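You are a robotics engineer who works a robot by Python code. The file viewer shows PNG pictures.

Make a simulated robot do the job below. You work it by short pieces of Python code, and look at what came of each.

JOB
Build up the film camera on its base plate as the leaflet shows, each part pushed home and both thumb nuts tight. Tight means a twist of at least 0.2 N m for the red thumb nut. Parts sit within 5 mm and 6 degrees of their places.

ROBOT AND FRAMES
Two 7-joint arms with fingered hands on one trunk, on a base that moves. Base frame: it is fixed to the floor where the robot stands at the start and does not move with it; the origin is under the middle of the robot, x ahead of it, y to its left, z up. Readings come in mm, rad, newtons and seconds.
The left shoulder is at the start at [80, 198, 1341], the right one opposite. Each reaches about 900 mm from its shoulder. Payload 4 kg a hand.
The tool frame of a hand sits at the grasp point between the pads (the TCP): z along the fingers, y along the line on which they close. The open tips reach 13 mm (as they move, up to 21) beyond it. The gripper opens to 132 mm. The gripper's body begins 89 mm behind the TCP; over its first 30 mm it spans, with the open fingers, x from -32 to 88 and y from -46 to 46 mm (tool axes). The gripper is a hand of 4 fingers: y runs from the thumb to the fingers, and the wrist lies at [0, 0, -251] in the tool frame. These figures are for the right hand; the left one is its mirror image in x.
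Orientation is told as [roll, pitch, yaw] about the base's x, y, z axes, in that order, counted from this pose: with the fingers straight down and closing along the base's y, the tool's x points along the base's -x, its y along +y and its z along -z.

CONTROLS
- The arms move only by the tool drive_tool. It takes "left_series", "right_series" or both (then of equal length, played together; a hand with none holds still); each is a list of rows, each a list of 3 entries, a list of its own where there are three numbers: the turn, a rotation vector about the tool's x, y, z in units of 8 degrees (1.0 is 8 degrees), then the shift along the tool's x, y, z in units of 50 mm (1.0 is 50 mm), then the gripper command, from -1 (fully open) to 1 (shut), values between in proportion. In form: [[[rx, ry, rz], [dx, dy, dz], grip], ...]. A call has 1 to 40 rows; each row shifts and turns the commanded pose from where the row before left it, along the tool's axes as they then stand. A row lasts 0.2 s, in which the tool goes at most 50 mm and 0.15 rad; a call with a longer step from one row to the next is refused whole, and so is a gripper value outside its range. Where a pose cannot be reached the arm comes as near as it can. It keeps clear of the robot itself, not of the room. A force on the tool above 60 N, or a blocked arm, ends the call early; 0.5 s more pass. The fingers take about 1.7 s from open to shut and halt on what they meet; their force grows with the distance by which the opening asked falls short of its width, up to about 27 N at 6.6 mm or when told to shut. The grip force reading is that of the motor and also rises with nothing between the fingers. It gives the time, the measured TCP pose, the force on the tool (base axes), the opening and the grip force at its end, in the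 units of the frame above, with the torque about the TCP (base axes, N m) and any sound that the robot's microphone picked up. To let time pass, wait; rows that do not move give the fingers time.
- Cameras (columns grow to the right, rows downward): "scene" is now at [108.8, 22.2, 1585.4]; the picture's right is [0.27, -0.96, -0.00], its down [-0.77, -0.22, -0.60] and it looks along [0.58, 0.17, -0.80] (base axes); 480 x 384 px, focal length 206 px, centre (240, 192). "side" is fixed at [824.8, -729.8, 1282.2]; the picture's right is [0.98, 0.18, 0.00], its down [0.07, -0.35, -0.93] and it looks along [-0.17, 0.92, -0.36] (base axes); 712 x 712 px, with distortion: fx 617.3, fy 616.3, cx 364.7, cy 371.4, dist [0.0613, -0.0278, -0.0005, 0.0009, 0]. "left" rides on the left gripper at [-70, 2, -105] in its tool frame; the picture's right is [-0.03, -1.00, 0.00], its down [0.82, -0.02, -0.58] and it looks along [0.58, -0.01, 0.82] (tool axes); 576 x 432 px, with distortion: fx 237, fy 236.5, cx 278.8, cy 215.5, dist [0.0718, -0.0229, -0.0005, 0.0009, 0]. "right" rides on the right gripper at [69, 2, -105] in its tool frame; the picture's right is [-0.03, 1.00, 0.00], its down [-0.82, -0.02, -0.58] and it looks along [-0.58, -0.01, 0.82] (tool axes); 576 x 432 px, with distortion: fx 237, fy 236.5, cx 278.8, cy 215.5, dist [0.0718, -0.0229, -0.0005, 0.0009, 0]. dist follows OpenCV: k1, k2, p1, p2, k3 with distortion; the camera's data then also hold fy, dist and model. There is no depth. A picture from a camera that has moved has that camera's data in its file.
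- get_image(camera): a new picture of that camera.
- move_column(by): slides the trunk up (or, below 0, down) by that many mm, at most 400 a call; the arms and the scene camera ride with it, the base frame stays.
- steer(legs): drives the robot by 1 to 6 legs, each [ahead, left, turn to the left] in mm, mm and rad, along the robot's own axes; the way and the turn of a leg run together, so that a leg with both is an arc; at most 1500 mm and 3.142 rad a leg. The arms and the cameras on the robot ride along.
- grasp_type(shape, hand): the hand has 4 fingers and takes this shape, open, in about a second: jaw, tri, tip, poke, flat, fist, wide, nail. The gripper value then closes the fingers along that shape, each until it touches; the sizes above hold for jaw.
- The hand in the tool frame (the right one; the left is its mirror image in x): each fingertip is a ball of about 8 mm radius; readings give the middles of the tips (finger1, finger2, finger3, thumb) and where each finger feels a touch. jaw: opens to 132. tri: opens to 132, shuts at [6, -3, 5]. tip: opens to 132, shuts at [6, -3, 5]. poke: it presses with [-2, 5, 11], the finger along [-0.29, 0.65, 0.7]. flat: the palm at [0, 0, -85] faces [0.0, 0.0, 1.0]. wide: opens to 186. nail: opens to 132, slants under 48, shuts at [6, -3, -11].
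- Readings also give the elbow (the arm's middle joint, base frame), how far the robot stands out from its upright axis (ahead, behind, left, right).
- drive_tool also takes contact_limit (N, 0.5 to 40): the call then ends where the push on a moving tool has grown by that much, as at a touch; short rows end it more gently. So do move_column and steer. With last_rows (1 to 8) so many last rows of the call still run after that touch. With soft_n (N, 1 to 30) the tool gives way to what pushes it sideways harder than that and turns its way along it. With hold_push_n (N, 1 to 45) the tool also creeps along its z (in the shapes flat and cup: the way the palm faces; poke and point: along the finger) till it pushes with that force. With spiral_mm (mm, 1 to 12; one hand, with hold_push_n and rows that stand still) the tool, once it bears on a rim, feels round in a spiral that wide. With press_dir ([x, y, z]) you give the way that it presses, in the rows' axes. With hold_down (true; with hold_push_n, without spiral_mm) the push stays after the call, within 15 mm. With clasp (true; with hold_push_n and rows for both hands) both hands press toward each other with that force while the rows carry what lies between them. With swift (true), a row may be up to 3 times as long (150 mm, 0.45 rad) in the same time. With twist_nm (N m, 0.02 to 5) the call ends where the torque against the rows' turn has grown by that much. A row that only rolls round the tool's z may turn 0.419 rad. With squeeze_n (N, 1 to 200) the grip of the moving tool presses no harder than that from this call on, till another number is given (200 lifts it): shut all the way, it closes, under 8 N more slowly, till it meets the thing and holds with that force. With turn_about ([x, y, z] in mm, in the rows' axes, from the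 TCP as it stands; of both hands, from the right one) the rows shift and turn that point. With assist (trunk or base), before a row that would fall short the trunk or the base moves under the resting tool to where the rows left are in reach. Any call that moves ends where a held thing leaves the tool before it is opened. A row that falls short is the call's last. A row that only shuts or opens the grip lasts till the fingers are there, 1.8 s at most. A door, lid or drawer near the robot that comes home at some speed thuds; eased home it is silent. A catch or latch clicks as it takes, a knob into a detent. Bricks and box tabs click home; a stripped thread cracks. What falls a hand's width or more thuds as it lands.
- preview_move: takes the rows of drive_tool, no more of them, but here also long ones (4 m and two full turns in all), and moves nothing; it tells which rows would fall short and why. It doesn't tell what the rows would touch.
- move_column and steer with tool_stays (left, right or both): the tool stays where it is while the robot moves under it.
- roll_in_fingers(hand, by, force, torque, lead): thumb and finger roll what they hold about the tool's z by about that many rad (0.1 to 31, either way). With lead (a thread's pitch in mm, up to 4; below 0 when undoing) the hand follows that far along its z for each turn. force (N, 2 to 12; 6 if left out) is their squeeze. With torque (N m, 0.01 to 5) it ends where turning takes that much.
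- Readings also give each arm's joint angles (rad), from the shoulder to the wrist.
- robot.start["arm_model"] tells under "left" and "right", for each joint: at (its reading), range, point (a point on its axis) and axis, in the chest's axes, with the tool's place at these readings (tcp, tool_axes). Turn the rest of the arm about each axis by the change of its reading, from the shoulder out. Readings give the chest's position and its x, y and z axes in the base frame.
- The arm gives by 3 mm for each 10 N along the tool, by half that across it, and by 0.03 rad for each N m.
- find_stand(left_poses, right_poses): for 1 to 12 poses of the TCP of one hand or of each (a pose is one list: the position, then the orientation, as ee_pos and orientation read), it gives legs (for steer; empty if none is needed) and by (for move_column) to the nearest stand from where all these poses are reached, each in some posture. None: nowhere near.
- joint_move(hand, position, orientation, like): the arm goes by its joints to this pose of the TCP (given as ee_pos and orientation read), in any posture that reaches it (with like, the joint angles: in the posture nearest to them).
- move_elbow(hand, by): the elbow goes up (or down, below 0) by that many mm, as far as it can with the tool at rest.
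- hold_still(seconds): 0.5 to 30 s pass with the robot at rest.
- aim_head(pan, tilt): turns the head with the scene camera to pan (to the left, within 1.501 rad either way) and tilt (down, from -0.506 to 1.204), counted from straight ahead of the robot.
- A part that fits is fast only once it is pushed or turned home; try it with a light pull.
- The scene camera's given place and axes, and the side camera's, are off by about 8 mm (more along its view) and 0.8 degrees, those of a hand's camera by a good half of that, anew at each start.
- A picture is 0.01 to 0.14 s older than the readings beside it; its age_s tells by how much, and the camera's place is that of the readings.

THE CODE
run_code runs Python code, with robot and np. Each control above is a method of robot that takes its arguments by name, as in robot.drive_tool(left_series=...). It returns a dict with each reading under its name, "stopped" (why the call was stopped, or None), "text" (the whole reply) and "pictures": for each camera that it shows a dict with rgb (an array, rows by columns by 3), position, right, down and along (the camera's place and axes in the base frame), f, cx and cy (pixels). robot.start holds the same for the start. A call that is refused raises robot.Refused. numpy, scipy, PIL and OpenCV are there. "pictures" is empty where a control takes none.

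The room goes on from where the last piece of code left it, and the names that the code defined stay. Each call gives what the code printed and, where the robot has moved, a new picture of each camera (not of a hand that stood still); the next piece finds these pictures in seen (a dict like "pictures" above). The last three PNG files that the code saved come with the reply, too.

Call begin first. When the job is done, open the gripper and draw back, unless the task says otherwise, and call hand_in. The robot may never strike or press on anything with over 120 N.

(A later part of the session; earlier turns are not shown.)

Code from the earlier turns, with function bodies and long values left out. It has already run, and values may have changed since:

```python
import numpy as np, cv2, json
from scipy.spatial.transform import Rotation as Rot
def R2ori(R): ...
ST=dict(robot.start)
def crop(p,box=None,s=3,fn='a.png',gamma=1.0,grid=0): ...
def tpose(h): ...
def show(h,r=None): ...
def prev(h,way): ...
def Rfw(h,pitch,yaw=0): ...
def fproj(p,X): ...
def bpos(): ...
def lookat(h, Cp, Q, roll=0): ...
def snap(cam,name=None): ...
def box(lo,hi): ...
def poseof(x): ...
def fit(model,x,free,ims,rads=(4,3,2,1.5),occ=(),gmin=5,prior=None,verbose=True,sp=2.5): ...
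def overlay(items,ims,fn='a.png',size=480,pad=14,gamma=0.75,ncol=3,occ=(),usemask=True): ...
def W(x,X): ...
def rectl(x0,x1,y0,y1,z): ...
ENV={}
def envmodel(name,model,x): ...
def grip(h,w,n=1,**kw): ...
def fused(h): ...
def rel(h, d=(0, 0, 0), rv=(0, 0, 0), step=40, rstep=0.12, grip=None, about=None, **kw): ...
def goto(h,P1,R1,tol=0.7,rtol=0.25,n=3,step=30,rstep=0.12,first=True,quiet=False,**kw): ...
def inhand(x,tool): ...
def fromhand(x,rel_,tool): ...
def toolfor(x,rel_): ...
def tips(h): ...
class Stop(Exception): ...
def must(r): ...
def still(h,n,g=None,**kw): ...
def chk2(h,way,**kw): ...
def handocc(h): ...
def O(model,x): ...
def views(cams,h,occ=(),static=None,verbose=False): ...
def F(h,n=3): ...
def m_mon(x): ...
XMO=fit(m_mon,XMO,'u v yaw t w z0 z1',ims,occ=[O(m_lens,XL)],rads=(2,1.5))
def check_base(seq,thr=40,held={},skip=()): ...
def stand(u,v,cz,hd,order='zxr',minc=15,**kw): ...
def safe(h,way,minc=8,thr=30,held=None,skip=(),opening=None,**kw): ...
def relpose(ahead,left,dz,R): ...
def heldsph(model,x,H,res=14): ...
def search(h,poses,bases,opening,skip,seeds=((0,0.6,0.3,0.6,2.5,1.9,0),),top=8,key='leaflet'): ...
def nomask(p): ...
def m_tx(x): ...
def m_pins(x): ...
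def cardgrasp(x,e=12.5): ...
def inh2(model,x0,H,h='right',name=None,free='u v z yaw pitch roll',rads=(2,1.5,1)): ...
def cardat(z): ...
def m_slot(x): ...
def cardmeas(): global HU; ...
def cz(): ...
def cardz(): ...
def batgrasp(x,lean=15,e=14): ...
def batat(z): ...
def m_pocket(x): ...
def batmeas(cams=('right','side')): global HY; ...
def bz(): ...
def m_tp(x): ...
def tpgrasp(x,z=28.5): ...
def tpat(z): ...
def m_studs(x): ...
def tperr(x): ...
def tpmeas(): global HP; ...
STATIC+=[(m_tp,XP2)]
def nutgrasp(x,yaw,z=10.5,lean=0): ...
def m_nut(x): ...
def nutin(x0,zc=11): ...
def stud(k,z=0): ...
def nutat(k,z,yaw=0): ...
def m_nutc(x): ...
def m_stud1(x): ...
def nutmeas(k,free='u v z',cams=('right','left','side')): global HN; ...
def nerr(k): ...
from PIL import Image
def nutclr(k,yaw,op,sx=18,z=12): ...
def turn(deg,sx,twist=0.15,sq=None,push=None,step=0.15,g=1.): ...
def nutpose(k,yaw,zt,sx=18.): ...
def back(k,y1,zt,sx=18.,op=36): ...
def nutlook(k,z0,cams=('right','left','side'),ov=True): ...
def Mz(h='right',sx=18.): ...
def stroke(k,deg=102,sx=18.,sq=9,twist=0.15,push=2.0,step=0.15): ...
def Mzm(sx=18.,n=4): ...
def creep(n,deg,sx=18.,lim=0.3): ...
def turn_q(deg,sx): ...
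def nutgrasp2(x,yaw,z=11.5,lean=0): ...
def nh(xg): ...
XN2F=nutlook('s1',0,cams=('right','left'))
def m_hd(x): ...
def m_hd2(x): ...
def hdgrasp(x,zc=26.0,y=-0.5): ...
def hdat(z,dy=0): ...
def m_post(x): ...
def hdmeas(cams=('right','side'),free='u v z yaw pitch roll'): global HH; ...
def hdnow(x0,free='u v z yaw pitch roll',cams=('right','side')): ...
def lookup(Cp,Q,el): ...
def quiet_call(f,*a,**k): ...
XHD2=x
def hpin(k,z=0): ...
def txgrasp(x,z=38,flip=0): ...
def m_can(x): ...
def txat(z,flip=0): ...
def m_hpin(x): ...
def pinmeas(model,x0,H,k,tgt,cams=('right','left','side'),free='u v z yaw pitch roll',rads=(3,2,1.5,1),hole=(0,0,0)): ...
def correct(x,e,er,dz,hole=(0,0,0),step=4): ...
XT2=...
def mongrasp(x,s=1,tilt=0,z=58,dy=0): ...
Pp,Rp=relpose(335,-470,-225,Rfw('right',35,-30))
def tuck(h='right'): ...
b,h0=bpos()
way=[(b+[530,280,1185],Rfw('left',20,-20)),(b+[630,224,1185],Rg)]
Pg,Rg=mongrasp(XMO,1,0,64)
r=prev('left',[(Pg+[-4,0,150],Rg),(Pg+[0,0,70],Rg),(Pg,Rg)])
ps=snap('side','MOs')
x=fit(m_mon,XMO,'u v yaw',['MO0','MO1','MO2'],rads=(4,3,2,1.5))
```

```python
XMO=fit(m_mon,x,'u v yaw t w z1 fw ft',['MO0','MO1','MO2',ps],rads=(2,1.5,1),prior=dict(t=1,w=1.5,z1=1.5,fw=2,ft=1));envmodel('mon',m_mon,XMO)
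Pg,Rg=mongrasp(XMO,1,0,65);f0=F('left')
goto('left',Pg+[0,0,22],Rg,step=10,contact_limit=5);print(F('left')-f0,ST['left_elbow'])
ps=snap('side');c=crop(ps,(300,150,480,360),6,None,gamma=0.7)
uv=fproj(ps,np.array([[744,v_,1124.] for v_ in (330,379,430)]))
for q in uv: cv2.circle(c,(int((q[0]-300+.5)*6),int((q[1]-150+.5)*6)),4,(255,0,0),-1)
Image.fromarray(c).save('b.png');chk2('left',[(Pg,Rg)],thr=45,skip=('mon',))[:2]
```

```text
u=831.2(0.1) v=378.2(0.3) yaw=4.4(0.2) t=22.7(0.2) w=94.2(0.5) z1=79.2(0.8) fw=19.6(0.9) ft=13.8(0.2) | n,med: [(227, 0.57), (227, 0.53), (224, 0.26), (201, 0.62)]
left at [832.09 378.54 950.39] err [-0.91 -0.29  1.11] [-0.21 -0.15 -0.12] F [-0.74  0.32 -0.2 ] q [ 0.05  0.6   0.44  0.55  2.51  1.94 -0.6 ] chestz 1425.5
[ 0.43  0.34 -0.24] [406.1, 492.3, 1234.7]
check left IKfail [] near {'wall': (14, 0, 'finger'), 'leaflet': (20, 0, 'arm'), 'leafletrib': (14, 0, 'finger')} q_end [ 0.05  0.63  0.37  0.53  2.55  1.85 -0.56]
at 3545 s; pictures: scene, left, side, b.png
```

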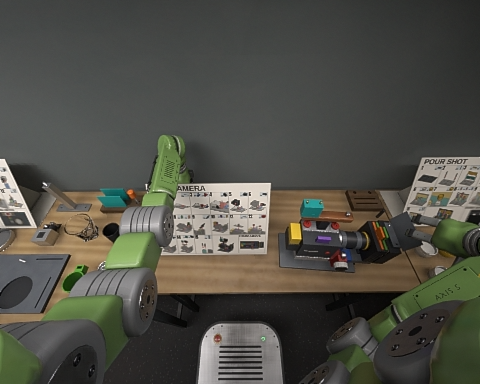

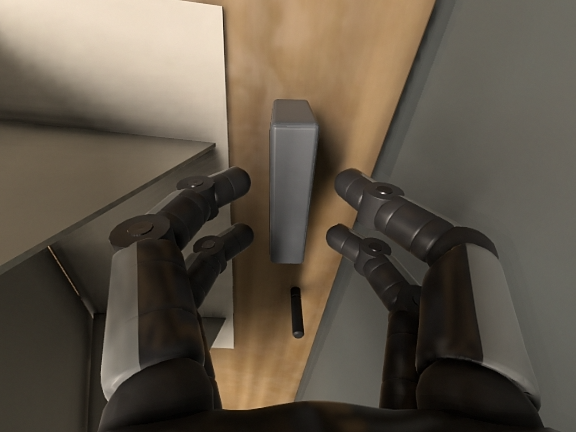

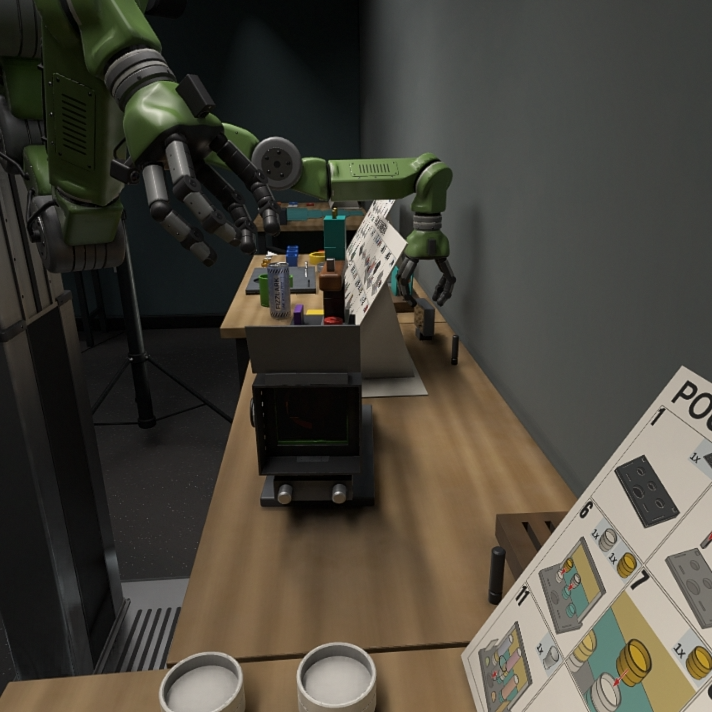

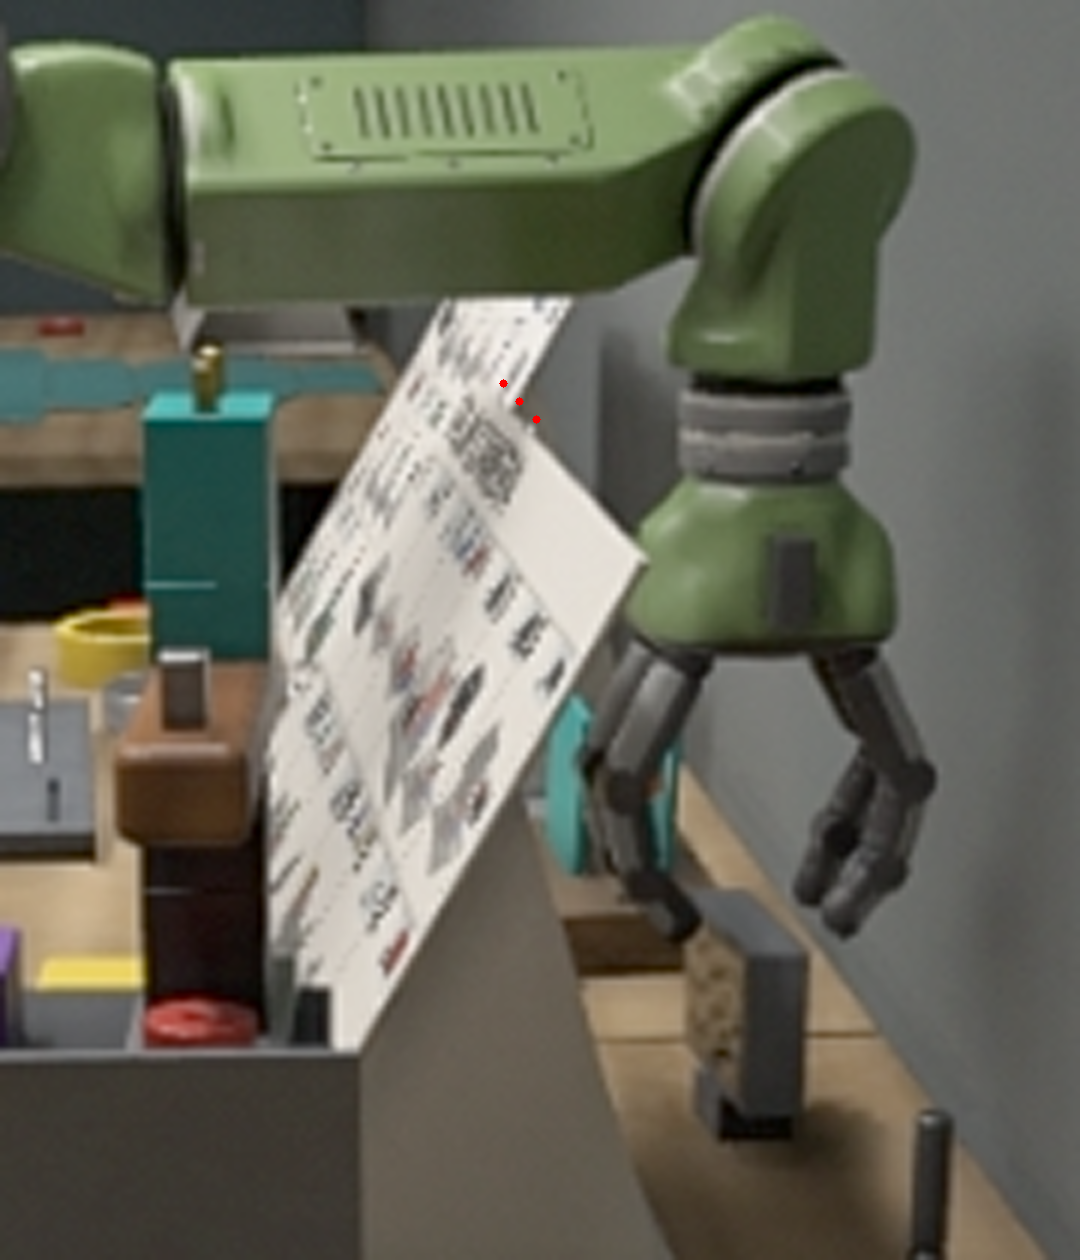

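```python
p=nomask(snap('left'));x=fit(m_mon,XMO,'u v yaw',[p],rads=(2,1.5,1));XMO=x;Pg,Rg=mongrasp(XMO,1,0,63.5)
goto('left',Pg,Rg,step=4,contact_limit=4);print(F('left')-f0)
p=nomask(snap('left'));x=fit(m_mon,XMO,'u v yaw',[p],rads=(2,1.5,1));HM=inhand(x,p['tool']);print(HM[0])
grip('left',None,4,squeeze_n=20);tips('left');print(F('left')-f0)
must(rel('left',[0,0,12],step=4,quiet=True));print(F('left')-f0);must(rel('left',[0,0,25],step=8));tips('left')
HM=inh2(m_mon,XMO,HM,h='left',rads=(4,3,2,1.5,1));print(HM);p=snap('left');overlay([(m_mon,fromhand(XMO,HM,p['tool']))],[nomask(p),snap('side')],size=700)
```

```text
u=831.5(0.1) v=377.5(0.2) yaw=4.0(0.2) | n,med: [(169, 0.41)]
left at [832.05 377.96 927.44] err [-0.55 -0.41  0.56] [-0.25 -0.41 -0.02] F [0.85 0.8  0.7 ] q [ 0.05  0.64  0.36  0.53  2.55  1.85 -0.56] chestz 1425.5
[ 0.17  0.31 -0.02]
u=832.1(0.1) v=377.7(0.2) yaw=4.0(0.2) | n,med: [(147, 0.33)]
[ 0.52 -0.46 67.99]
left T-pos [831.88 378.02 927.1 ] ori [ 0.4  -0.34 93.91] F [-0.69 -0.22  0.  ] M [ 0.06 -0.01  0.01] open 21.5 gf 19.5 q [ 0.05  0.64  0.36  0.53  2.55  1.85 -0.56] 
tips [[-17.6, 17.0, 4.1], [18.9, 16.9, 4.0], [18.5, -16.8, 3.9], [-17.6, -16.5, 3.4]] touch [[-17.9, 11.8, 4.1], [17.6, 12.0, 3.6], [17.9, -12.3, 3.3], [-17.9, -11.6, 4.0]]
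[ 0.35  0.24 -0.11]
[ 0.05  0.16 -1.78]
left T-pos [832.57 377.51 965.5 ] ori [ 0.29 -0.17 93.91] F [-0.27 -0.23 -2.  ] M [-0.01  0.02 -0.01] open 21.5 gf 20.2 q [ 0.05  0.59  0.48  0.55  2.48  2.   -0.64] 
tips [[-17.6, 17.0, 4.1], [18.9, 16.9, 4.0], [18.5, -16.8, 3.9], [-17.6, -16.5, 3.4]] touch [[-18.4, 11.5, 3.4], [18.1, 12.2, 4.7], [18.3, -11.7, 3.4], [-17.8, -11.6, 4.0]]
(array([-1.75,  0.01, 66.2 ]), array([[-0.  , -1.  ,  0.02],
       [-1.  ,  0.  , -0.  ],
       [ 0.  , -0.02, -1.  ]]))
at 3557 s; pictures: scene, left, side, a.png
```

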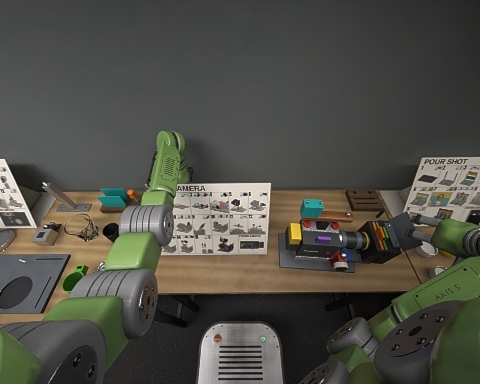

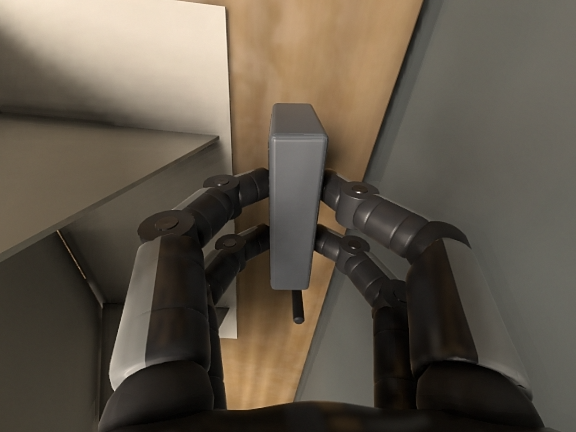

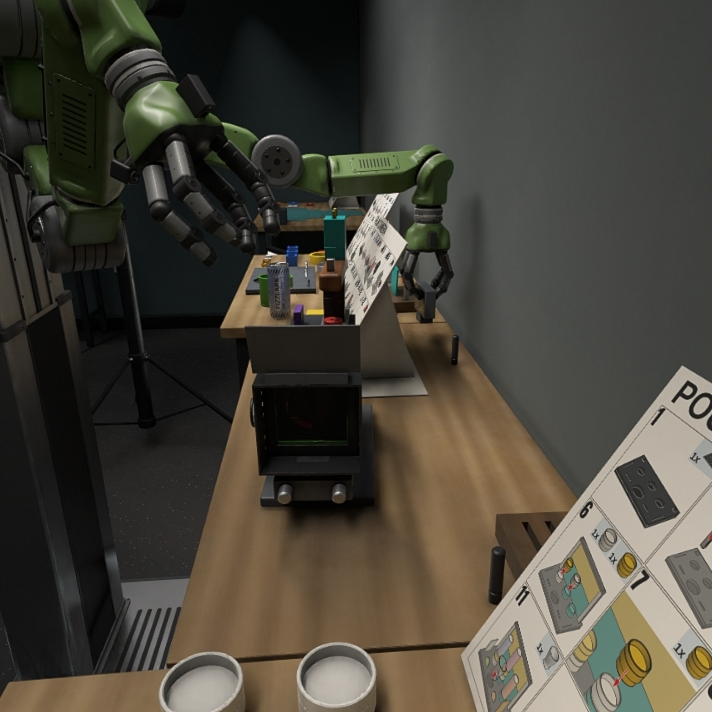

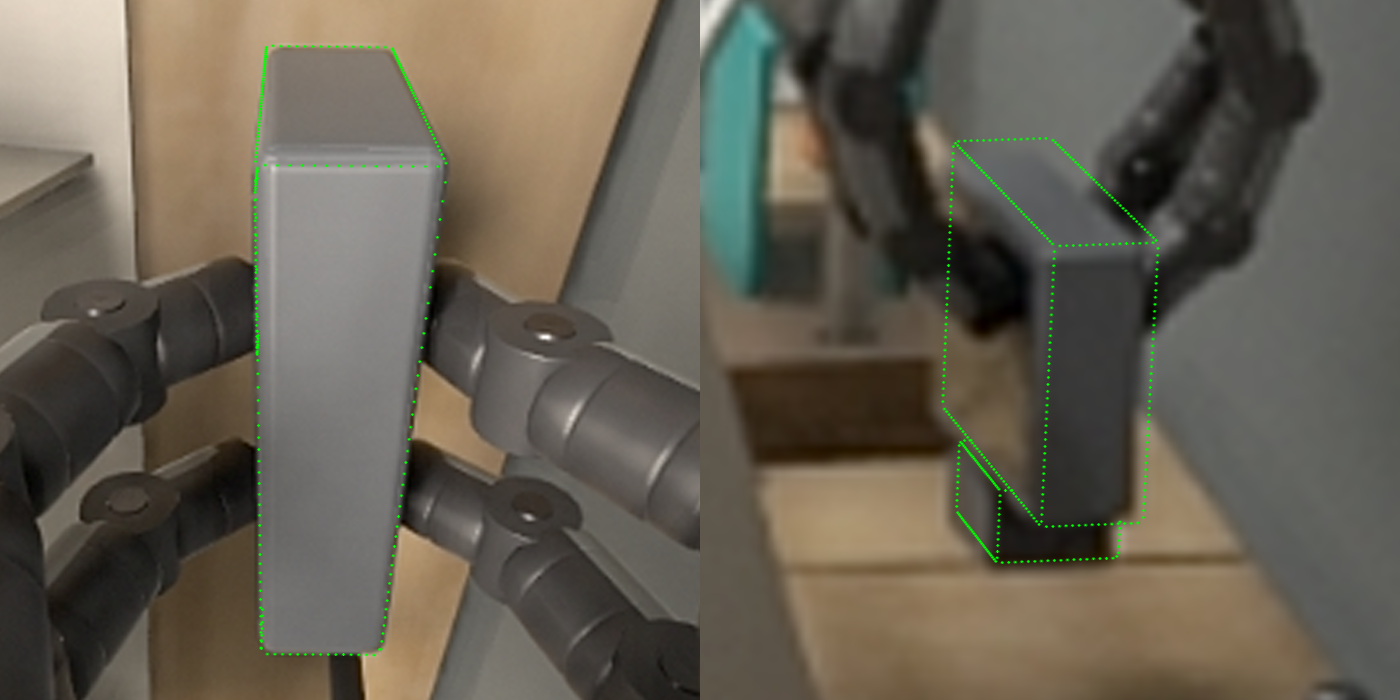

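```python
ENV.pop('mon',None);hs=heldsph(m_mon,XMO,(np.array([0,0,68.]),HM[1]))
way=[([830,378,1080],Rg),([826,378,1222],Rg)]
r=prev('left',way);safe('left',way,step=22,held=hs);tips('left')
ps=snap('side');crop(ps,(300,80,500,290),5,'b.png',gamma=0.7)
P,R=tpose('left')
if P[2]>1215: stand(-50,155,1428,0,'x',held={'left':hs});show('left')
```

```text
every row is in reach
left fingertips at the last pose, as now bent (base frame): [[667.0, 601.0, 1217.0], [679.0, 567.0, 1217.0], [711.0, 579.0, 1217.0], [699.0, 613.0, 1217.0]]
check left IKfail [] near {'wall': (20, 0, 'finger'), 'leaflet': (26, 0, 'finger')} q_end [ 0.05  0.74  1.09  0.18  2.01  2.67 -1.11]
left T-pos [ 823.54  377.59 1220.8 ] ori [-0.    0.23 94.02] F [-0.52 -0.37 -1.9 ] M [-0.01 -0.05 -0.04] open 21.5 gf 20.5 q [ 0.05  0.71  1.12  0.18  2.    2.69 -1.12] 
tips [[-17.6, 17.0, 4.1], [18.9, 16.9, 4.0], [18.5, -16.8, 3.9], [-17.6, -16.5, 3.4]] touch [[-17.9, 12.2, 3.8], [17.7, 12.3, 4.0], [17.7, -12.4, 4.6], [-18.3, -12.0, 4.4]]
base check {('left', 'leaflet'): 31}
stand (array([-54.77, 156.44,   0.  ]), np.float64(-0.2291831180523295)) 1426.3
left T-pos [ 580.43  380.21 1224.1 ] ori [-0.11  0.23 94.14] F [ 0.51 -0.04 -1.5 ] M [0.02 0.02 0.  ] open 21.5 gf 19.7 q [ 0.05  0.7   1.13  0.18  2.    2.7  -1.13]
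at 3563 s; pictures: scene, right, left, side, b.png
```

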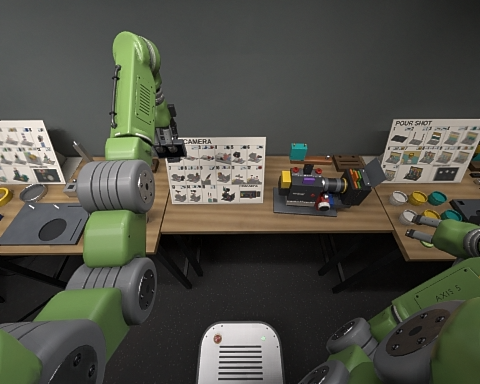

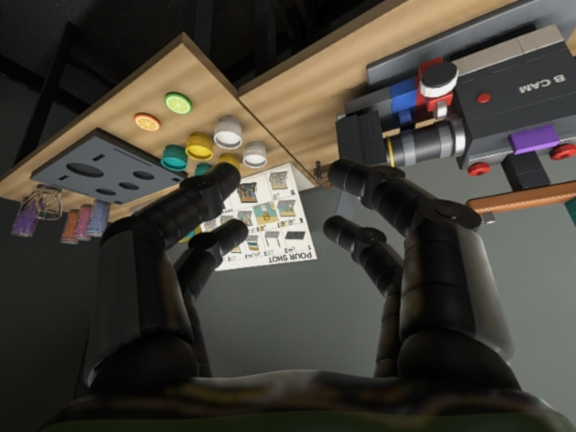

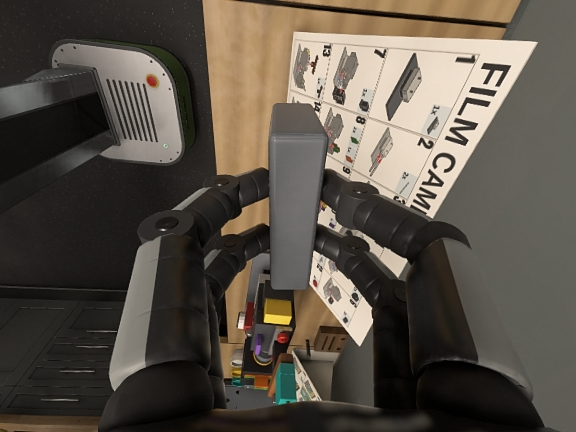

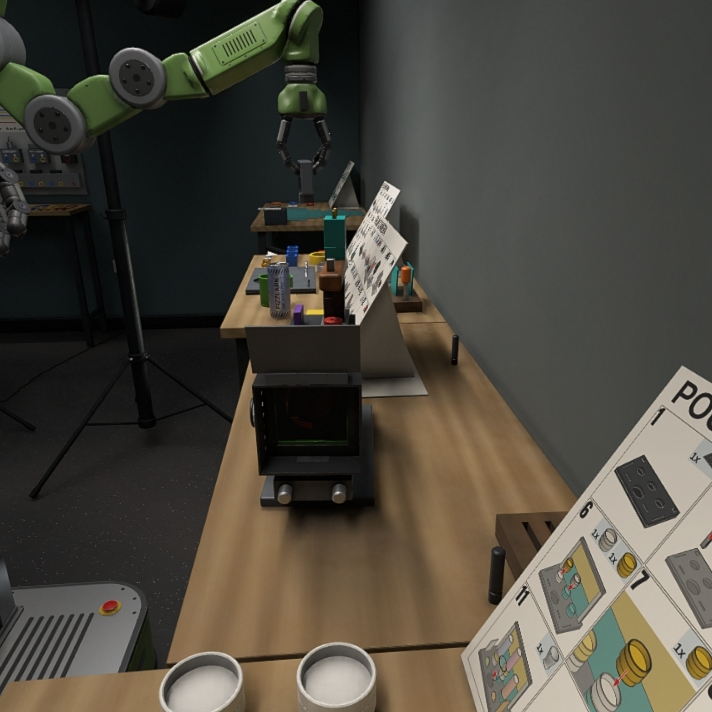

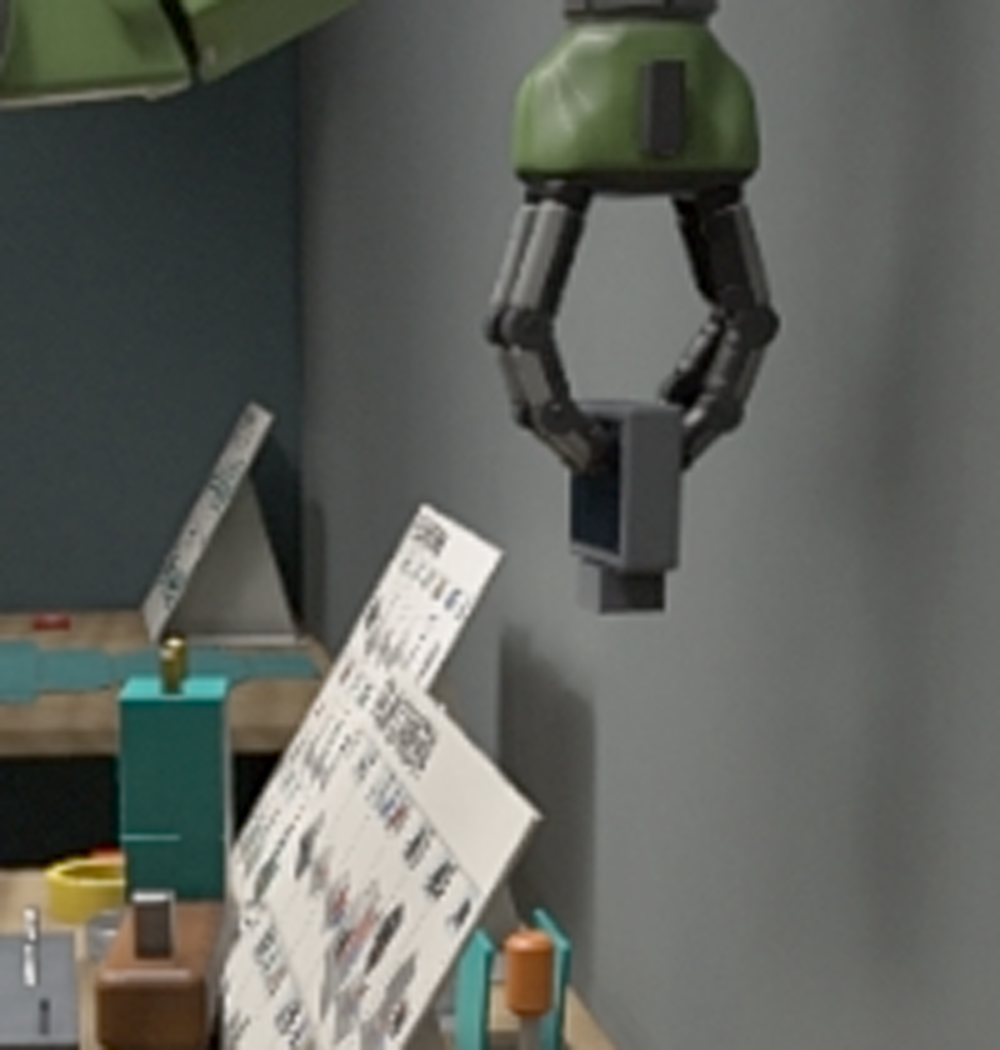

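```python
def monat(z): p_=hpin('p1',z);return dict(XMO,u=p_[0],v=p_[1],z=p_[2],yaw=XHD2['yaw']+90,pitch=0,roll=0)
HM=(np.array([-0.5,0,67.5]),HM[1]);Pm_,Rm_=toolfor(monat(36),HM);print(Pm_,np.degrees(R2ori(Rm_)))
o=search('left',[(Pm_,Rm_),(Pm_+[0,0,-36],Rm_)],[(u,v,1428,0) for u in(-70,-50,-30) for v in(-390,-330,-270)],24,('table',),seeds=((0,0.7,1.0,0.3,2.0,2.6,-1.0),),key='tx',top=9)
stand(-115,155,1428,0,'x',held={'left':hs});stand(-115,-320,1428,0,'x',held={'left':hs});show('left')
```

```text
[ 614.14 -167.68 1226.5 ] [-0.13  0.98 84.95]
(-70, -270, 1428, 0) {} 0.25 [-0.15  1.1   0.55  0.29  2.16  2.52 -0.93] [-0.15  1.03  0.52  0.36  2.21  2.46 -0.89]
(-50, -270, 1428, 0) {} 0.23 [-0.15  0.95  0.77  0.26  2.1   2.6  -0.99] [-0.15  0.87  0.73  0.35  2.14  2.54 -0.94]
(-70, -330, 1428, 0) {} 0.21 [-0.05  1.05  0.64  0.25  2.16  2.52 -1.03] [-0.05  0.98  0.61  0.33  2.2   2.47 -0.99]
(-30, -270, 1428, 0) {} 0.19 [-0.16  0.82  0.95  0.24  2.04  2.67 -1.04] [-0.16  0.74  0.9   0.34  2.09  2.61 -0.99]
(-70, -390, 1428, 0) {} 0.19 [ 0.05  1.05  0.65  0.22  2.17  2.5  -1.12] [ 0.05  0.98  0.63  0.3   2.21  2.45 -1.08]
(-50, -330, 1428, 0) {} 0.19 [-0.05  0.91  0.84  0.22  2.1   2.6  -1.09] [-0.05  0.83  0.81  0.31  2.14  2.54 -1.04]
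(-30, -330, 1428, 0) {} 0.16 [-0.06  0.78  1.02  0.2   2.04  2.66 -1.14] [-0.06  0.7   0.98  0.3   2.09  2.6  -1.09]
(-50, -390, 1428, 0) {} 0.16 [ 0.05  0.91  0.86  0.19  2.11  2.58 -1.18] [ 0.05  0.83  0.83  0.28  2.16  2.52 -1.13]
(-30, -390, 1428, 0) {} 0.13 [ 0.05  0.79  1.04  0.17  2.06  2.64 -1.23] [ 0.05  0.7   1.    0.27  2.11  2.58 -1.18]
base check {}
stand (array([-113.6 ,  156.17,    0.  ]), np.float64(-0.40107045659157664)) 1426.1
base check {}
stand (array([-110.7 , -314.29,    0.  ]), np.float64(-0.11459155902616475)) 1426.7
left T-pos [ 523.07  -90.42 1223.  ] ori [ 0.    0.17 93.97] F [-0.52  0.36 -2.1 ] M [ 0.03 -0.01 -0.01] open 21.5 gf 20.1 q [ 0.05  0.7   1.13  0.18  2.    2.7  -1.13]
at 3569 s; pictures: scene, right, left, side
```

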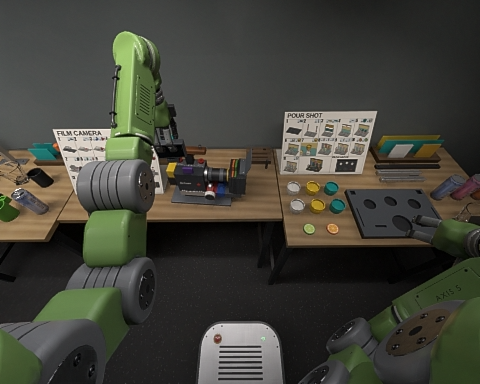

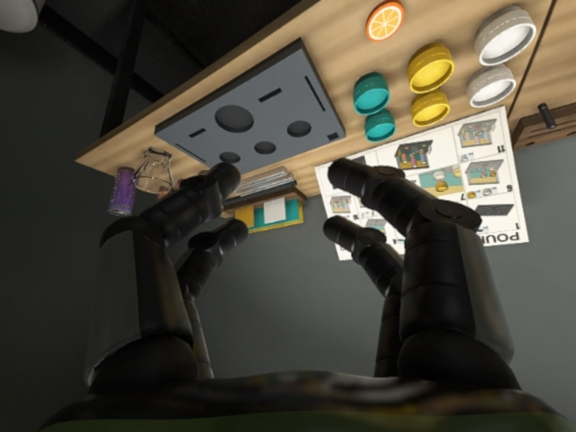

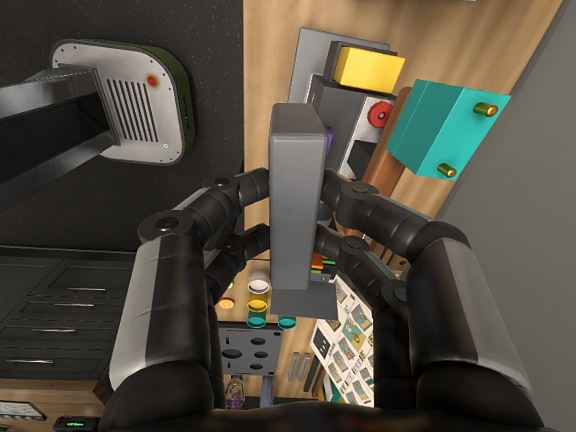

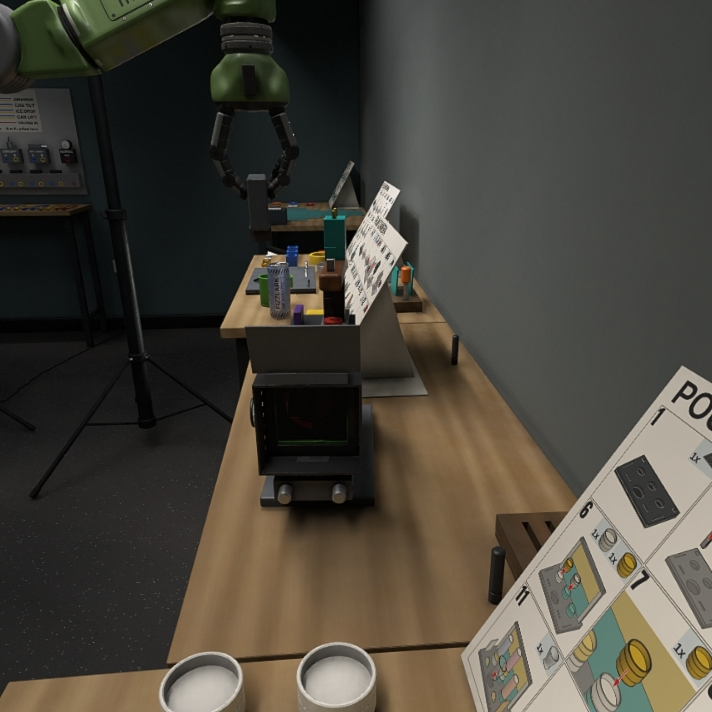

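```python
safe('left',[([520,-232,1223],Rm_)],step=20,held=hs)
stand(-60,-250,1428,0,'x',held={'left':hs});show('left')
r=prev('left',[(Pm_,Rm_)]);safe('left',[(Pm_,Rm_)],step=12,held=hs)
grip('right',70,2,quiet=True)
for roll in (0,-15,15):
    PrM,RrM=lookat('right',[410,-205,1105],[614,-168,1135],roll);b,h0=bpos()
    wayR=[relpose(423,-332,-245,Rfw('right',35,-15)),([420,-400,1150],Rfw('right',45,15)),(PrM+[-30,-30,0],RrM),(PrM,RrM)]
    r=quiet_call(prev,'right',wayR);f_,w,qs=quiet_call(chk2,'right',wayR,thr=50);ok='every row' in r['text'];print(roll,PrM,ok,f_,{k:v[0] for k,v in w.items()})
    if ok and not f_ and min([v[0] for v in w.values()]+[99])>15: break
else: raise Stop('none')
safe('right',wayR,step=30);still('right',2,quiet=True)
```

```text
check left IKfail [] near {} q_end [-0.19  0.74  1.05  0.23  2.01  2.7  -1.03]
left T-pos [ 520.09 -232.77 1222.6 ] ori [ 0.    0.8  84.97] F [ 0.34  0.11 -1.9 ] M [-0.01  0.02  0.02] open 21.7 gf 20.1 q [-0.2   0.74  1.05  0.22  2.    2.71 -1.04] 
base check {('left', 'handle'): 33}
stand (array([ -60.02, -252.21,    0.  ]), np.float64(-0.17188733853924712)) 1425.2
left T-pos [ 574.48 -164.26 1220.6 ] ori [ 0.17  1.15 84.97] F [-0.93  0.37 -1.2 ] M [-0.03 -0.03  0.02] open 21.7 gf 19.7 q [-0.2   0.74  1.05  0.23  2.    2.71 -1.04] 
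every row is in reach
left fingertips at the last pose, as now bent (base frame): [[614.0, 17.0, 1224.0], [621.0, -19.0, 1224.0], [654.0, -12.0, 1224.0], [648.0, 23.0, 1224.0]]
check left IKfail [] near {'handle': (17, 0, 'held')} q_end [-0.19  1.01  0.68  0.29  2.09  2.6  -0.95]
left T-pos [ 610.51 -172.47 1227.8 ] ori [-0.23  0.69 84.91] F [ 0.22  0.04 -1.8 ] M [-0.04  0.01  0.  ] open 21.7 gf 20.4 q [-0.19  1.01  0.68  0.29  2.09  2.6  -0.95] 
0 [ 533.74 -182.93 1118.28] True [] {'flag': 39, 'card': 49}
check right IKfail [] near {} q_end [-0.64  0.02  0.27  1.81  2.36  1.27  1.67]
right T-pos [ 535.89 -184.34 1118.9 ] ori [  3.55 -63.03   8.14] F [0.55 0.47 0.2 ] M [-0.03 -0.04 -0.01] open 69.9 gf 0.0 q [-0.64  0.03  0.26  1.83  2.36  1.28  1.66]
at 3582 s; pictures: scene, right, left, side
```

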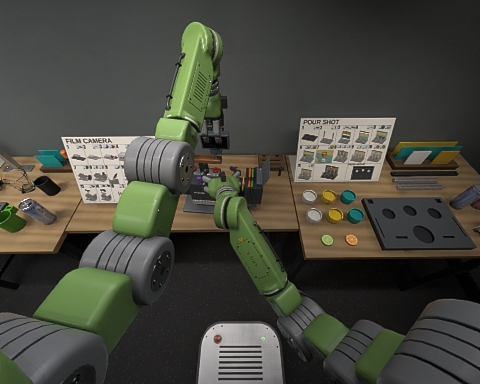

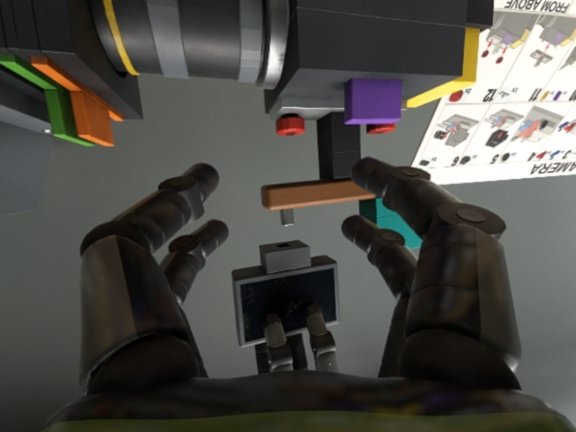

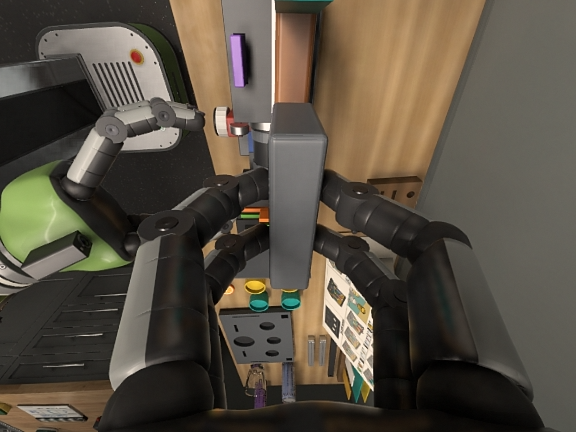

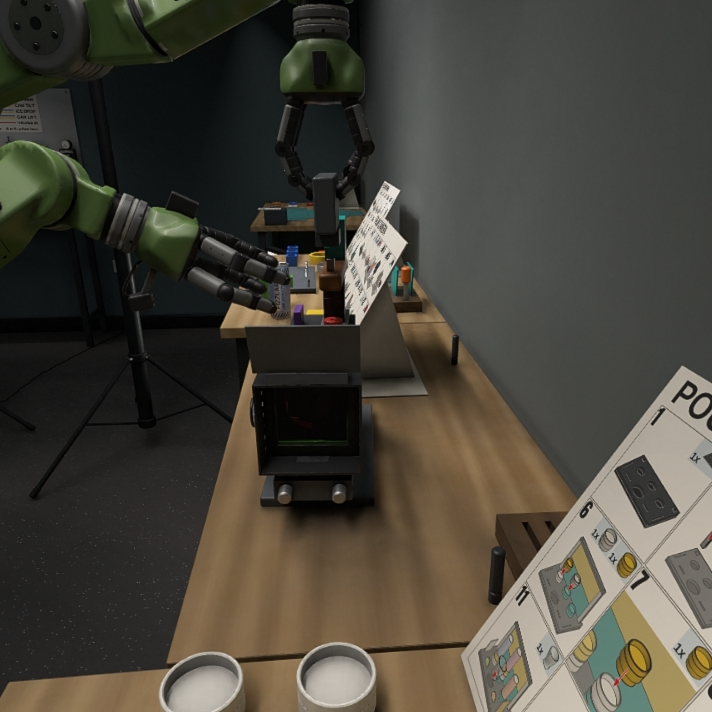

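```python
xg=fromhand(XMO,HM,fused('left'))
st=[it for it in STATIC if it[0] not in(m_hd,m_tx)]
ims,oc=views(['left','right','side'],'left',occ=[O(m_mon,xg),handocc('right')],static=st);nomask(ims[0]);nomask(ims[1])
XHD2=fit(m_hd,XHD2,'u v yaw pitch roll',ims[1:],occ=oc+[O(m_tx,XT2),O(m_nutc,XN2F)],rads=(3,2,1.5,1),prior=dict(u=.7,v=.7,yaw=1,pitch=1.5,roll=1.5))
def m_mon2(x): return [box([-x['t']/2,-x['w']/2,x['z0']],[x['t']/2,x['w']/2,x['z1']]),box([x['fo']-x['ft'],-x['fw'],0],[x['fo']+x['ft'],x['fw'],x['z0']])]+rectl(x['ho']-5,x['ho']+5,-5,5,0)
x=fit(m_mon2,dict(xg,fo=0,ho=0),'u v z yaw pitch roll',ims,occ=oc[:1]+oc[2:],rads=(4,3,2),prior=dict(u=3,v=3,z=3,yaw=1.5,pitch=1.5,roll=1.5))
x=fit(m_mon2,x,'u v z yaw pitch roll t w z0 z1 ft fw fo',ims,occ=oc[:1]+oc[2:],rads=(2,1.5,1),prior=dict(u=2,v=2,z=2,yaw=1.5,pitch=1.5,roll=1.5,t=1,w=1,z0=2,z1=2,ft=1.5,fw=2,fo=1))
overlay([(m_mon2,x),(m_hpin,dict(XHD2,k='p1'))],ims,size=620,pad=6,occ=oc[:1])
uv=fproj(ims[1],np.array([W(x,[0,0,0])]))[0];c=crop(ims[1],(uv[0]-45,uv[1]-50,uv[0]+45,uv[1]+30),12,None,gamma=0.6);Image.fromarray(c[::-1,::-1]).save('b.png')
```

```text
u=619.0(0.3) v=-112.8(0.2) yaw=-95.2(0.3) pitch=-1.7(0.1) roll=0.3(0.3) | n,med: [(215, 0.35), (254, 0.39)]
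u=610.9(0.2) v=-170.6(0.2) z=1160.9(0.1) yaw=-4.8(0.1) pitch=-0.1(0.2) roll=0.3(0.2) | n,med: [(177, 0.55), (243, 0.59), (239, 0.38)]
u=611.5(0.3) v=-170.7(0.2) z=1160.6(0.2) yaw=-4.7(0.1) pitch=-0.6(0.2) roll=-0.1(0.1) t=23.1(0.1) w=94.3(0.2) z0=18.3(0.3) z1=78.9(0.3) ft=13.8(0.3) fw=19.7(0.2) fo=-0.7(0.3) | n,med: [(170, 0.39), (229, 0.35), (229, 0.31)]
at 3582 s; pictures: a.png, b.png
```

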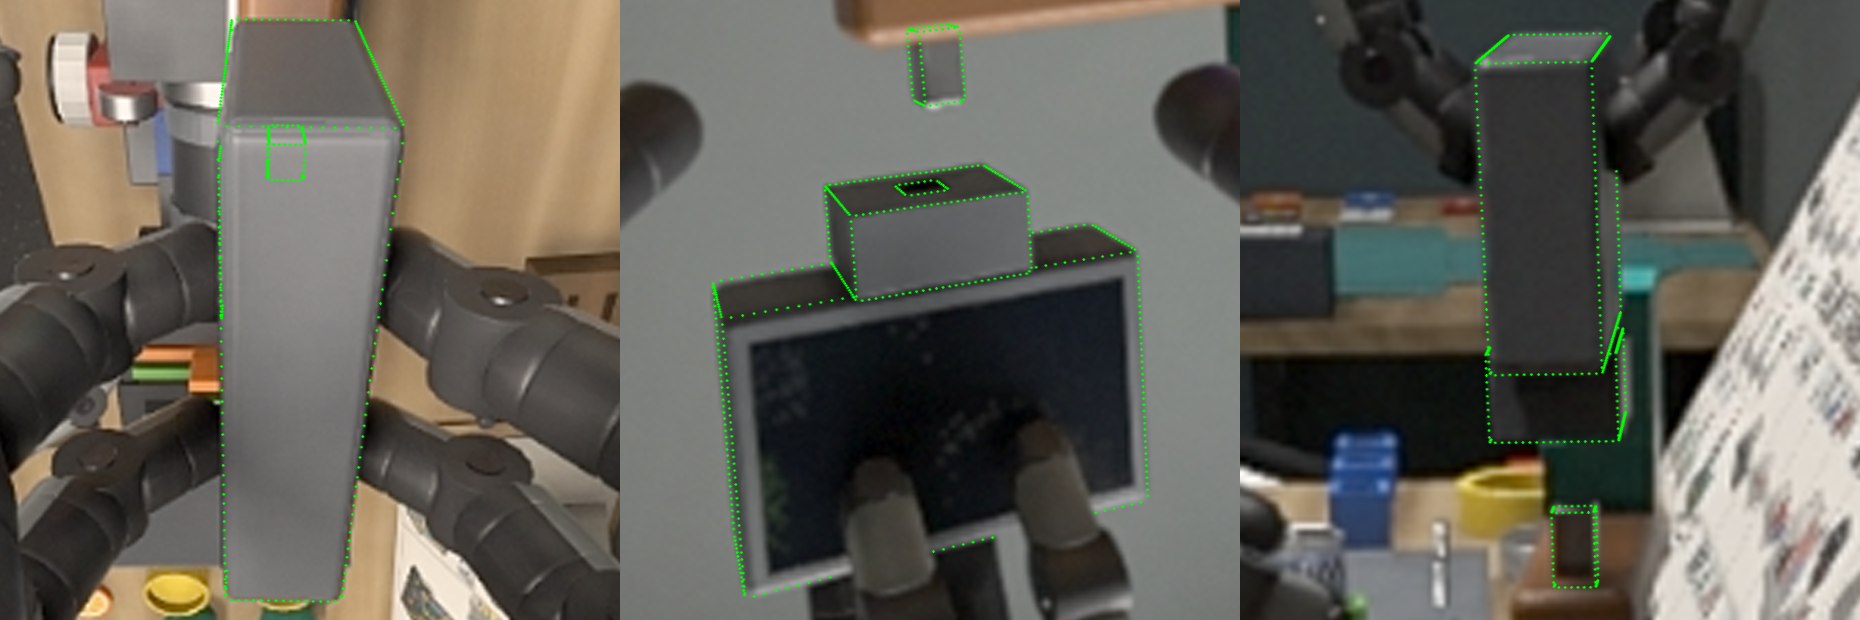

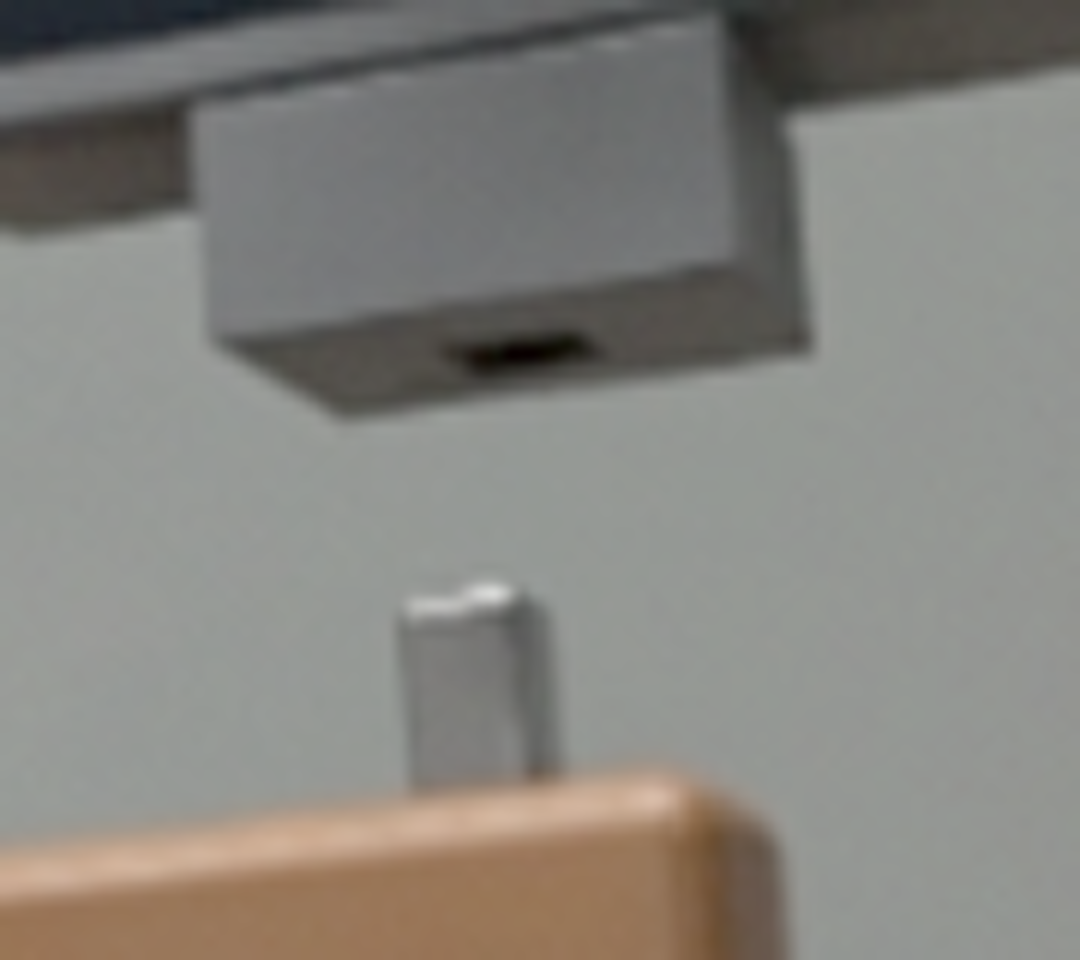

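```python
XMO=dict(x,ho=x['fo']);HM=inhand(x,ims[0]['tool']);STATIC[:]=st+[(m_hd,XHD2),(m_tx,XT2)];envmodel('handle',m_hd,XHD2)
def monat(z):
    p_=hpin('p1',z);return dict(XMO,u=p_[0],v=p_[1],z=p_[2],yaw=XHD2['yaw']+90,pitch=0,roll=-1.0)
print(poseof(monat(0))[1][:,2],poseof(XHD2)[1][:,2])
def pinmeas(model,x0,H,k,tgt,h='right',free='u v z yaw pitch roll',rads=(3,2,1.5,1),hole=(0,0,0)):
    o='left' if h=='right' else 'right';xg=fromhand(x0,H,fused(h))
    ims,oc=views([h,o,'side'],h,occ=[O(model,xg),handocc(o)]);nomask(ims[0]);nomask(ims[1])
    x=fit(model,xg,free,ims,occ=oc[:1]+oc[2:],rads=rads,prior=dict(u=2,v=2,z=3,yaw=1.5,pitch=1.5,roll=1.5))
    s=fit(m_hpin,dict(XHD2,k=k),'u v',ims,occ=oc[:1]+[O(model,x)],rads=(1.5,1),prior=dict(u=1,v=1),gmin=3)
    H=inhand(x,ims[0]['tool']);e=W(x,list(hole))-W(s,[s[k],0,s['hs']+s['t']+s['ph']])
    er=np.degrees(Rot.from_matrix(poseof(x)[1]@poseof(tgt)[1].T).as_rotvec())
    print('foot-pintop',e.round(2),'rot',er.round(1),'pin shift',(W(s,[0,0,0])-W(XHD2,[0,0,0])).round(2),'H',H[0].round(1))
    overlay([(model,x),(m_hpin,s)],ims,size=620,pad=6,occ=oc[:1]);return x,e,er,H,ims
def correct(x,e,er,dz,hole=(0,0,0),step=4,h='right'):
    P,R=fused(h);Q=Rot.from_rotvec(np.radians(-er)).as_matrix();S0=W(x,list(hole))
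    return goto(h,S0-e+[0,0,dz]+Q@(P-S0),Q@R,step=step,tol=0.6)
hole=(XMO['fo'],0,0)
x,e,er,HM,ims=pinmeas(m_mon2,XMO,HM,'p1',monat(0),'left',hole=hole)
correct(x,e,er,4.0,hole,h='left')
x,e,er,HM,ims=pinmeas(m_mon2,XMO,HM,'p1',monat(0),'left',hole=hole);f0=F('left')
uv=fproj(ims[1],np.array([W(x,[0,0,0])]))[0];c=crop(ims[1],(uv[0]-35,uv[1]-30,uv[0]+35,uv[1]+25),15,None,gamma=0.5);Image.fromarray(c[::-1,::-1]).save('b.png')
```

```text
[0.   0.02 1.  ] [-0.    0.03  1.  ]
u=611.6(0.2) v=-170.6(0.1) z=1160.6(0.1) yaw=-4.7(0.1) pitch=-0.6(0.2) roll=-0.2(0.1) | n,med: [(170, 0.3), (228, 0.28), (225, 0.31)]
u=618.7(0.4) v=-112.7(0.3) | n,med: [(32, 0.42), (36, 0.22)]
foot-pintop [-2.49 -5.56 19.28] rot [ 0.8 -0.7  0.6] pin shift [-0.3   0.08  0.  ] H [-2.5 -0.6 68. ]
left at [ 614.01 -165.16 1213.26] err [-0.08 -0.45  0.09] [-0.14  0.17  0.32] F [ 0.17 -0.88 -1.8 ] q [-0.17  0.99  0.65  0.31  2.13  2.57 -0.96] chestz 1425.5
u=614.4(0.2) v=-165.1(0.2) z=1145.8(0.1) yaw=-5.6(0.1) pitch=-0.2(0.2) roll=-1.1(0.1) | n,med: [(167, 0.35), (221, 0.35), (234, 0.34)]
u=618.6(0.4) v=-112.7(0.3) | n,med: [(27, 0.39), (34, 0.48)]
foot-pintop [ 0.39 -0.06  4.49] rot [-0.2 -0.2 -0.3] pin shift [-0.32  0.07  0.  ] H [-1.8 -0.7 67.4]
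at 3589 s; pictures: scene, left, side, a.png, b.png
```

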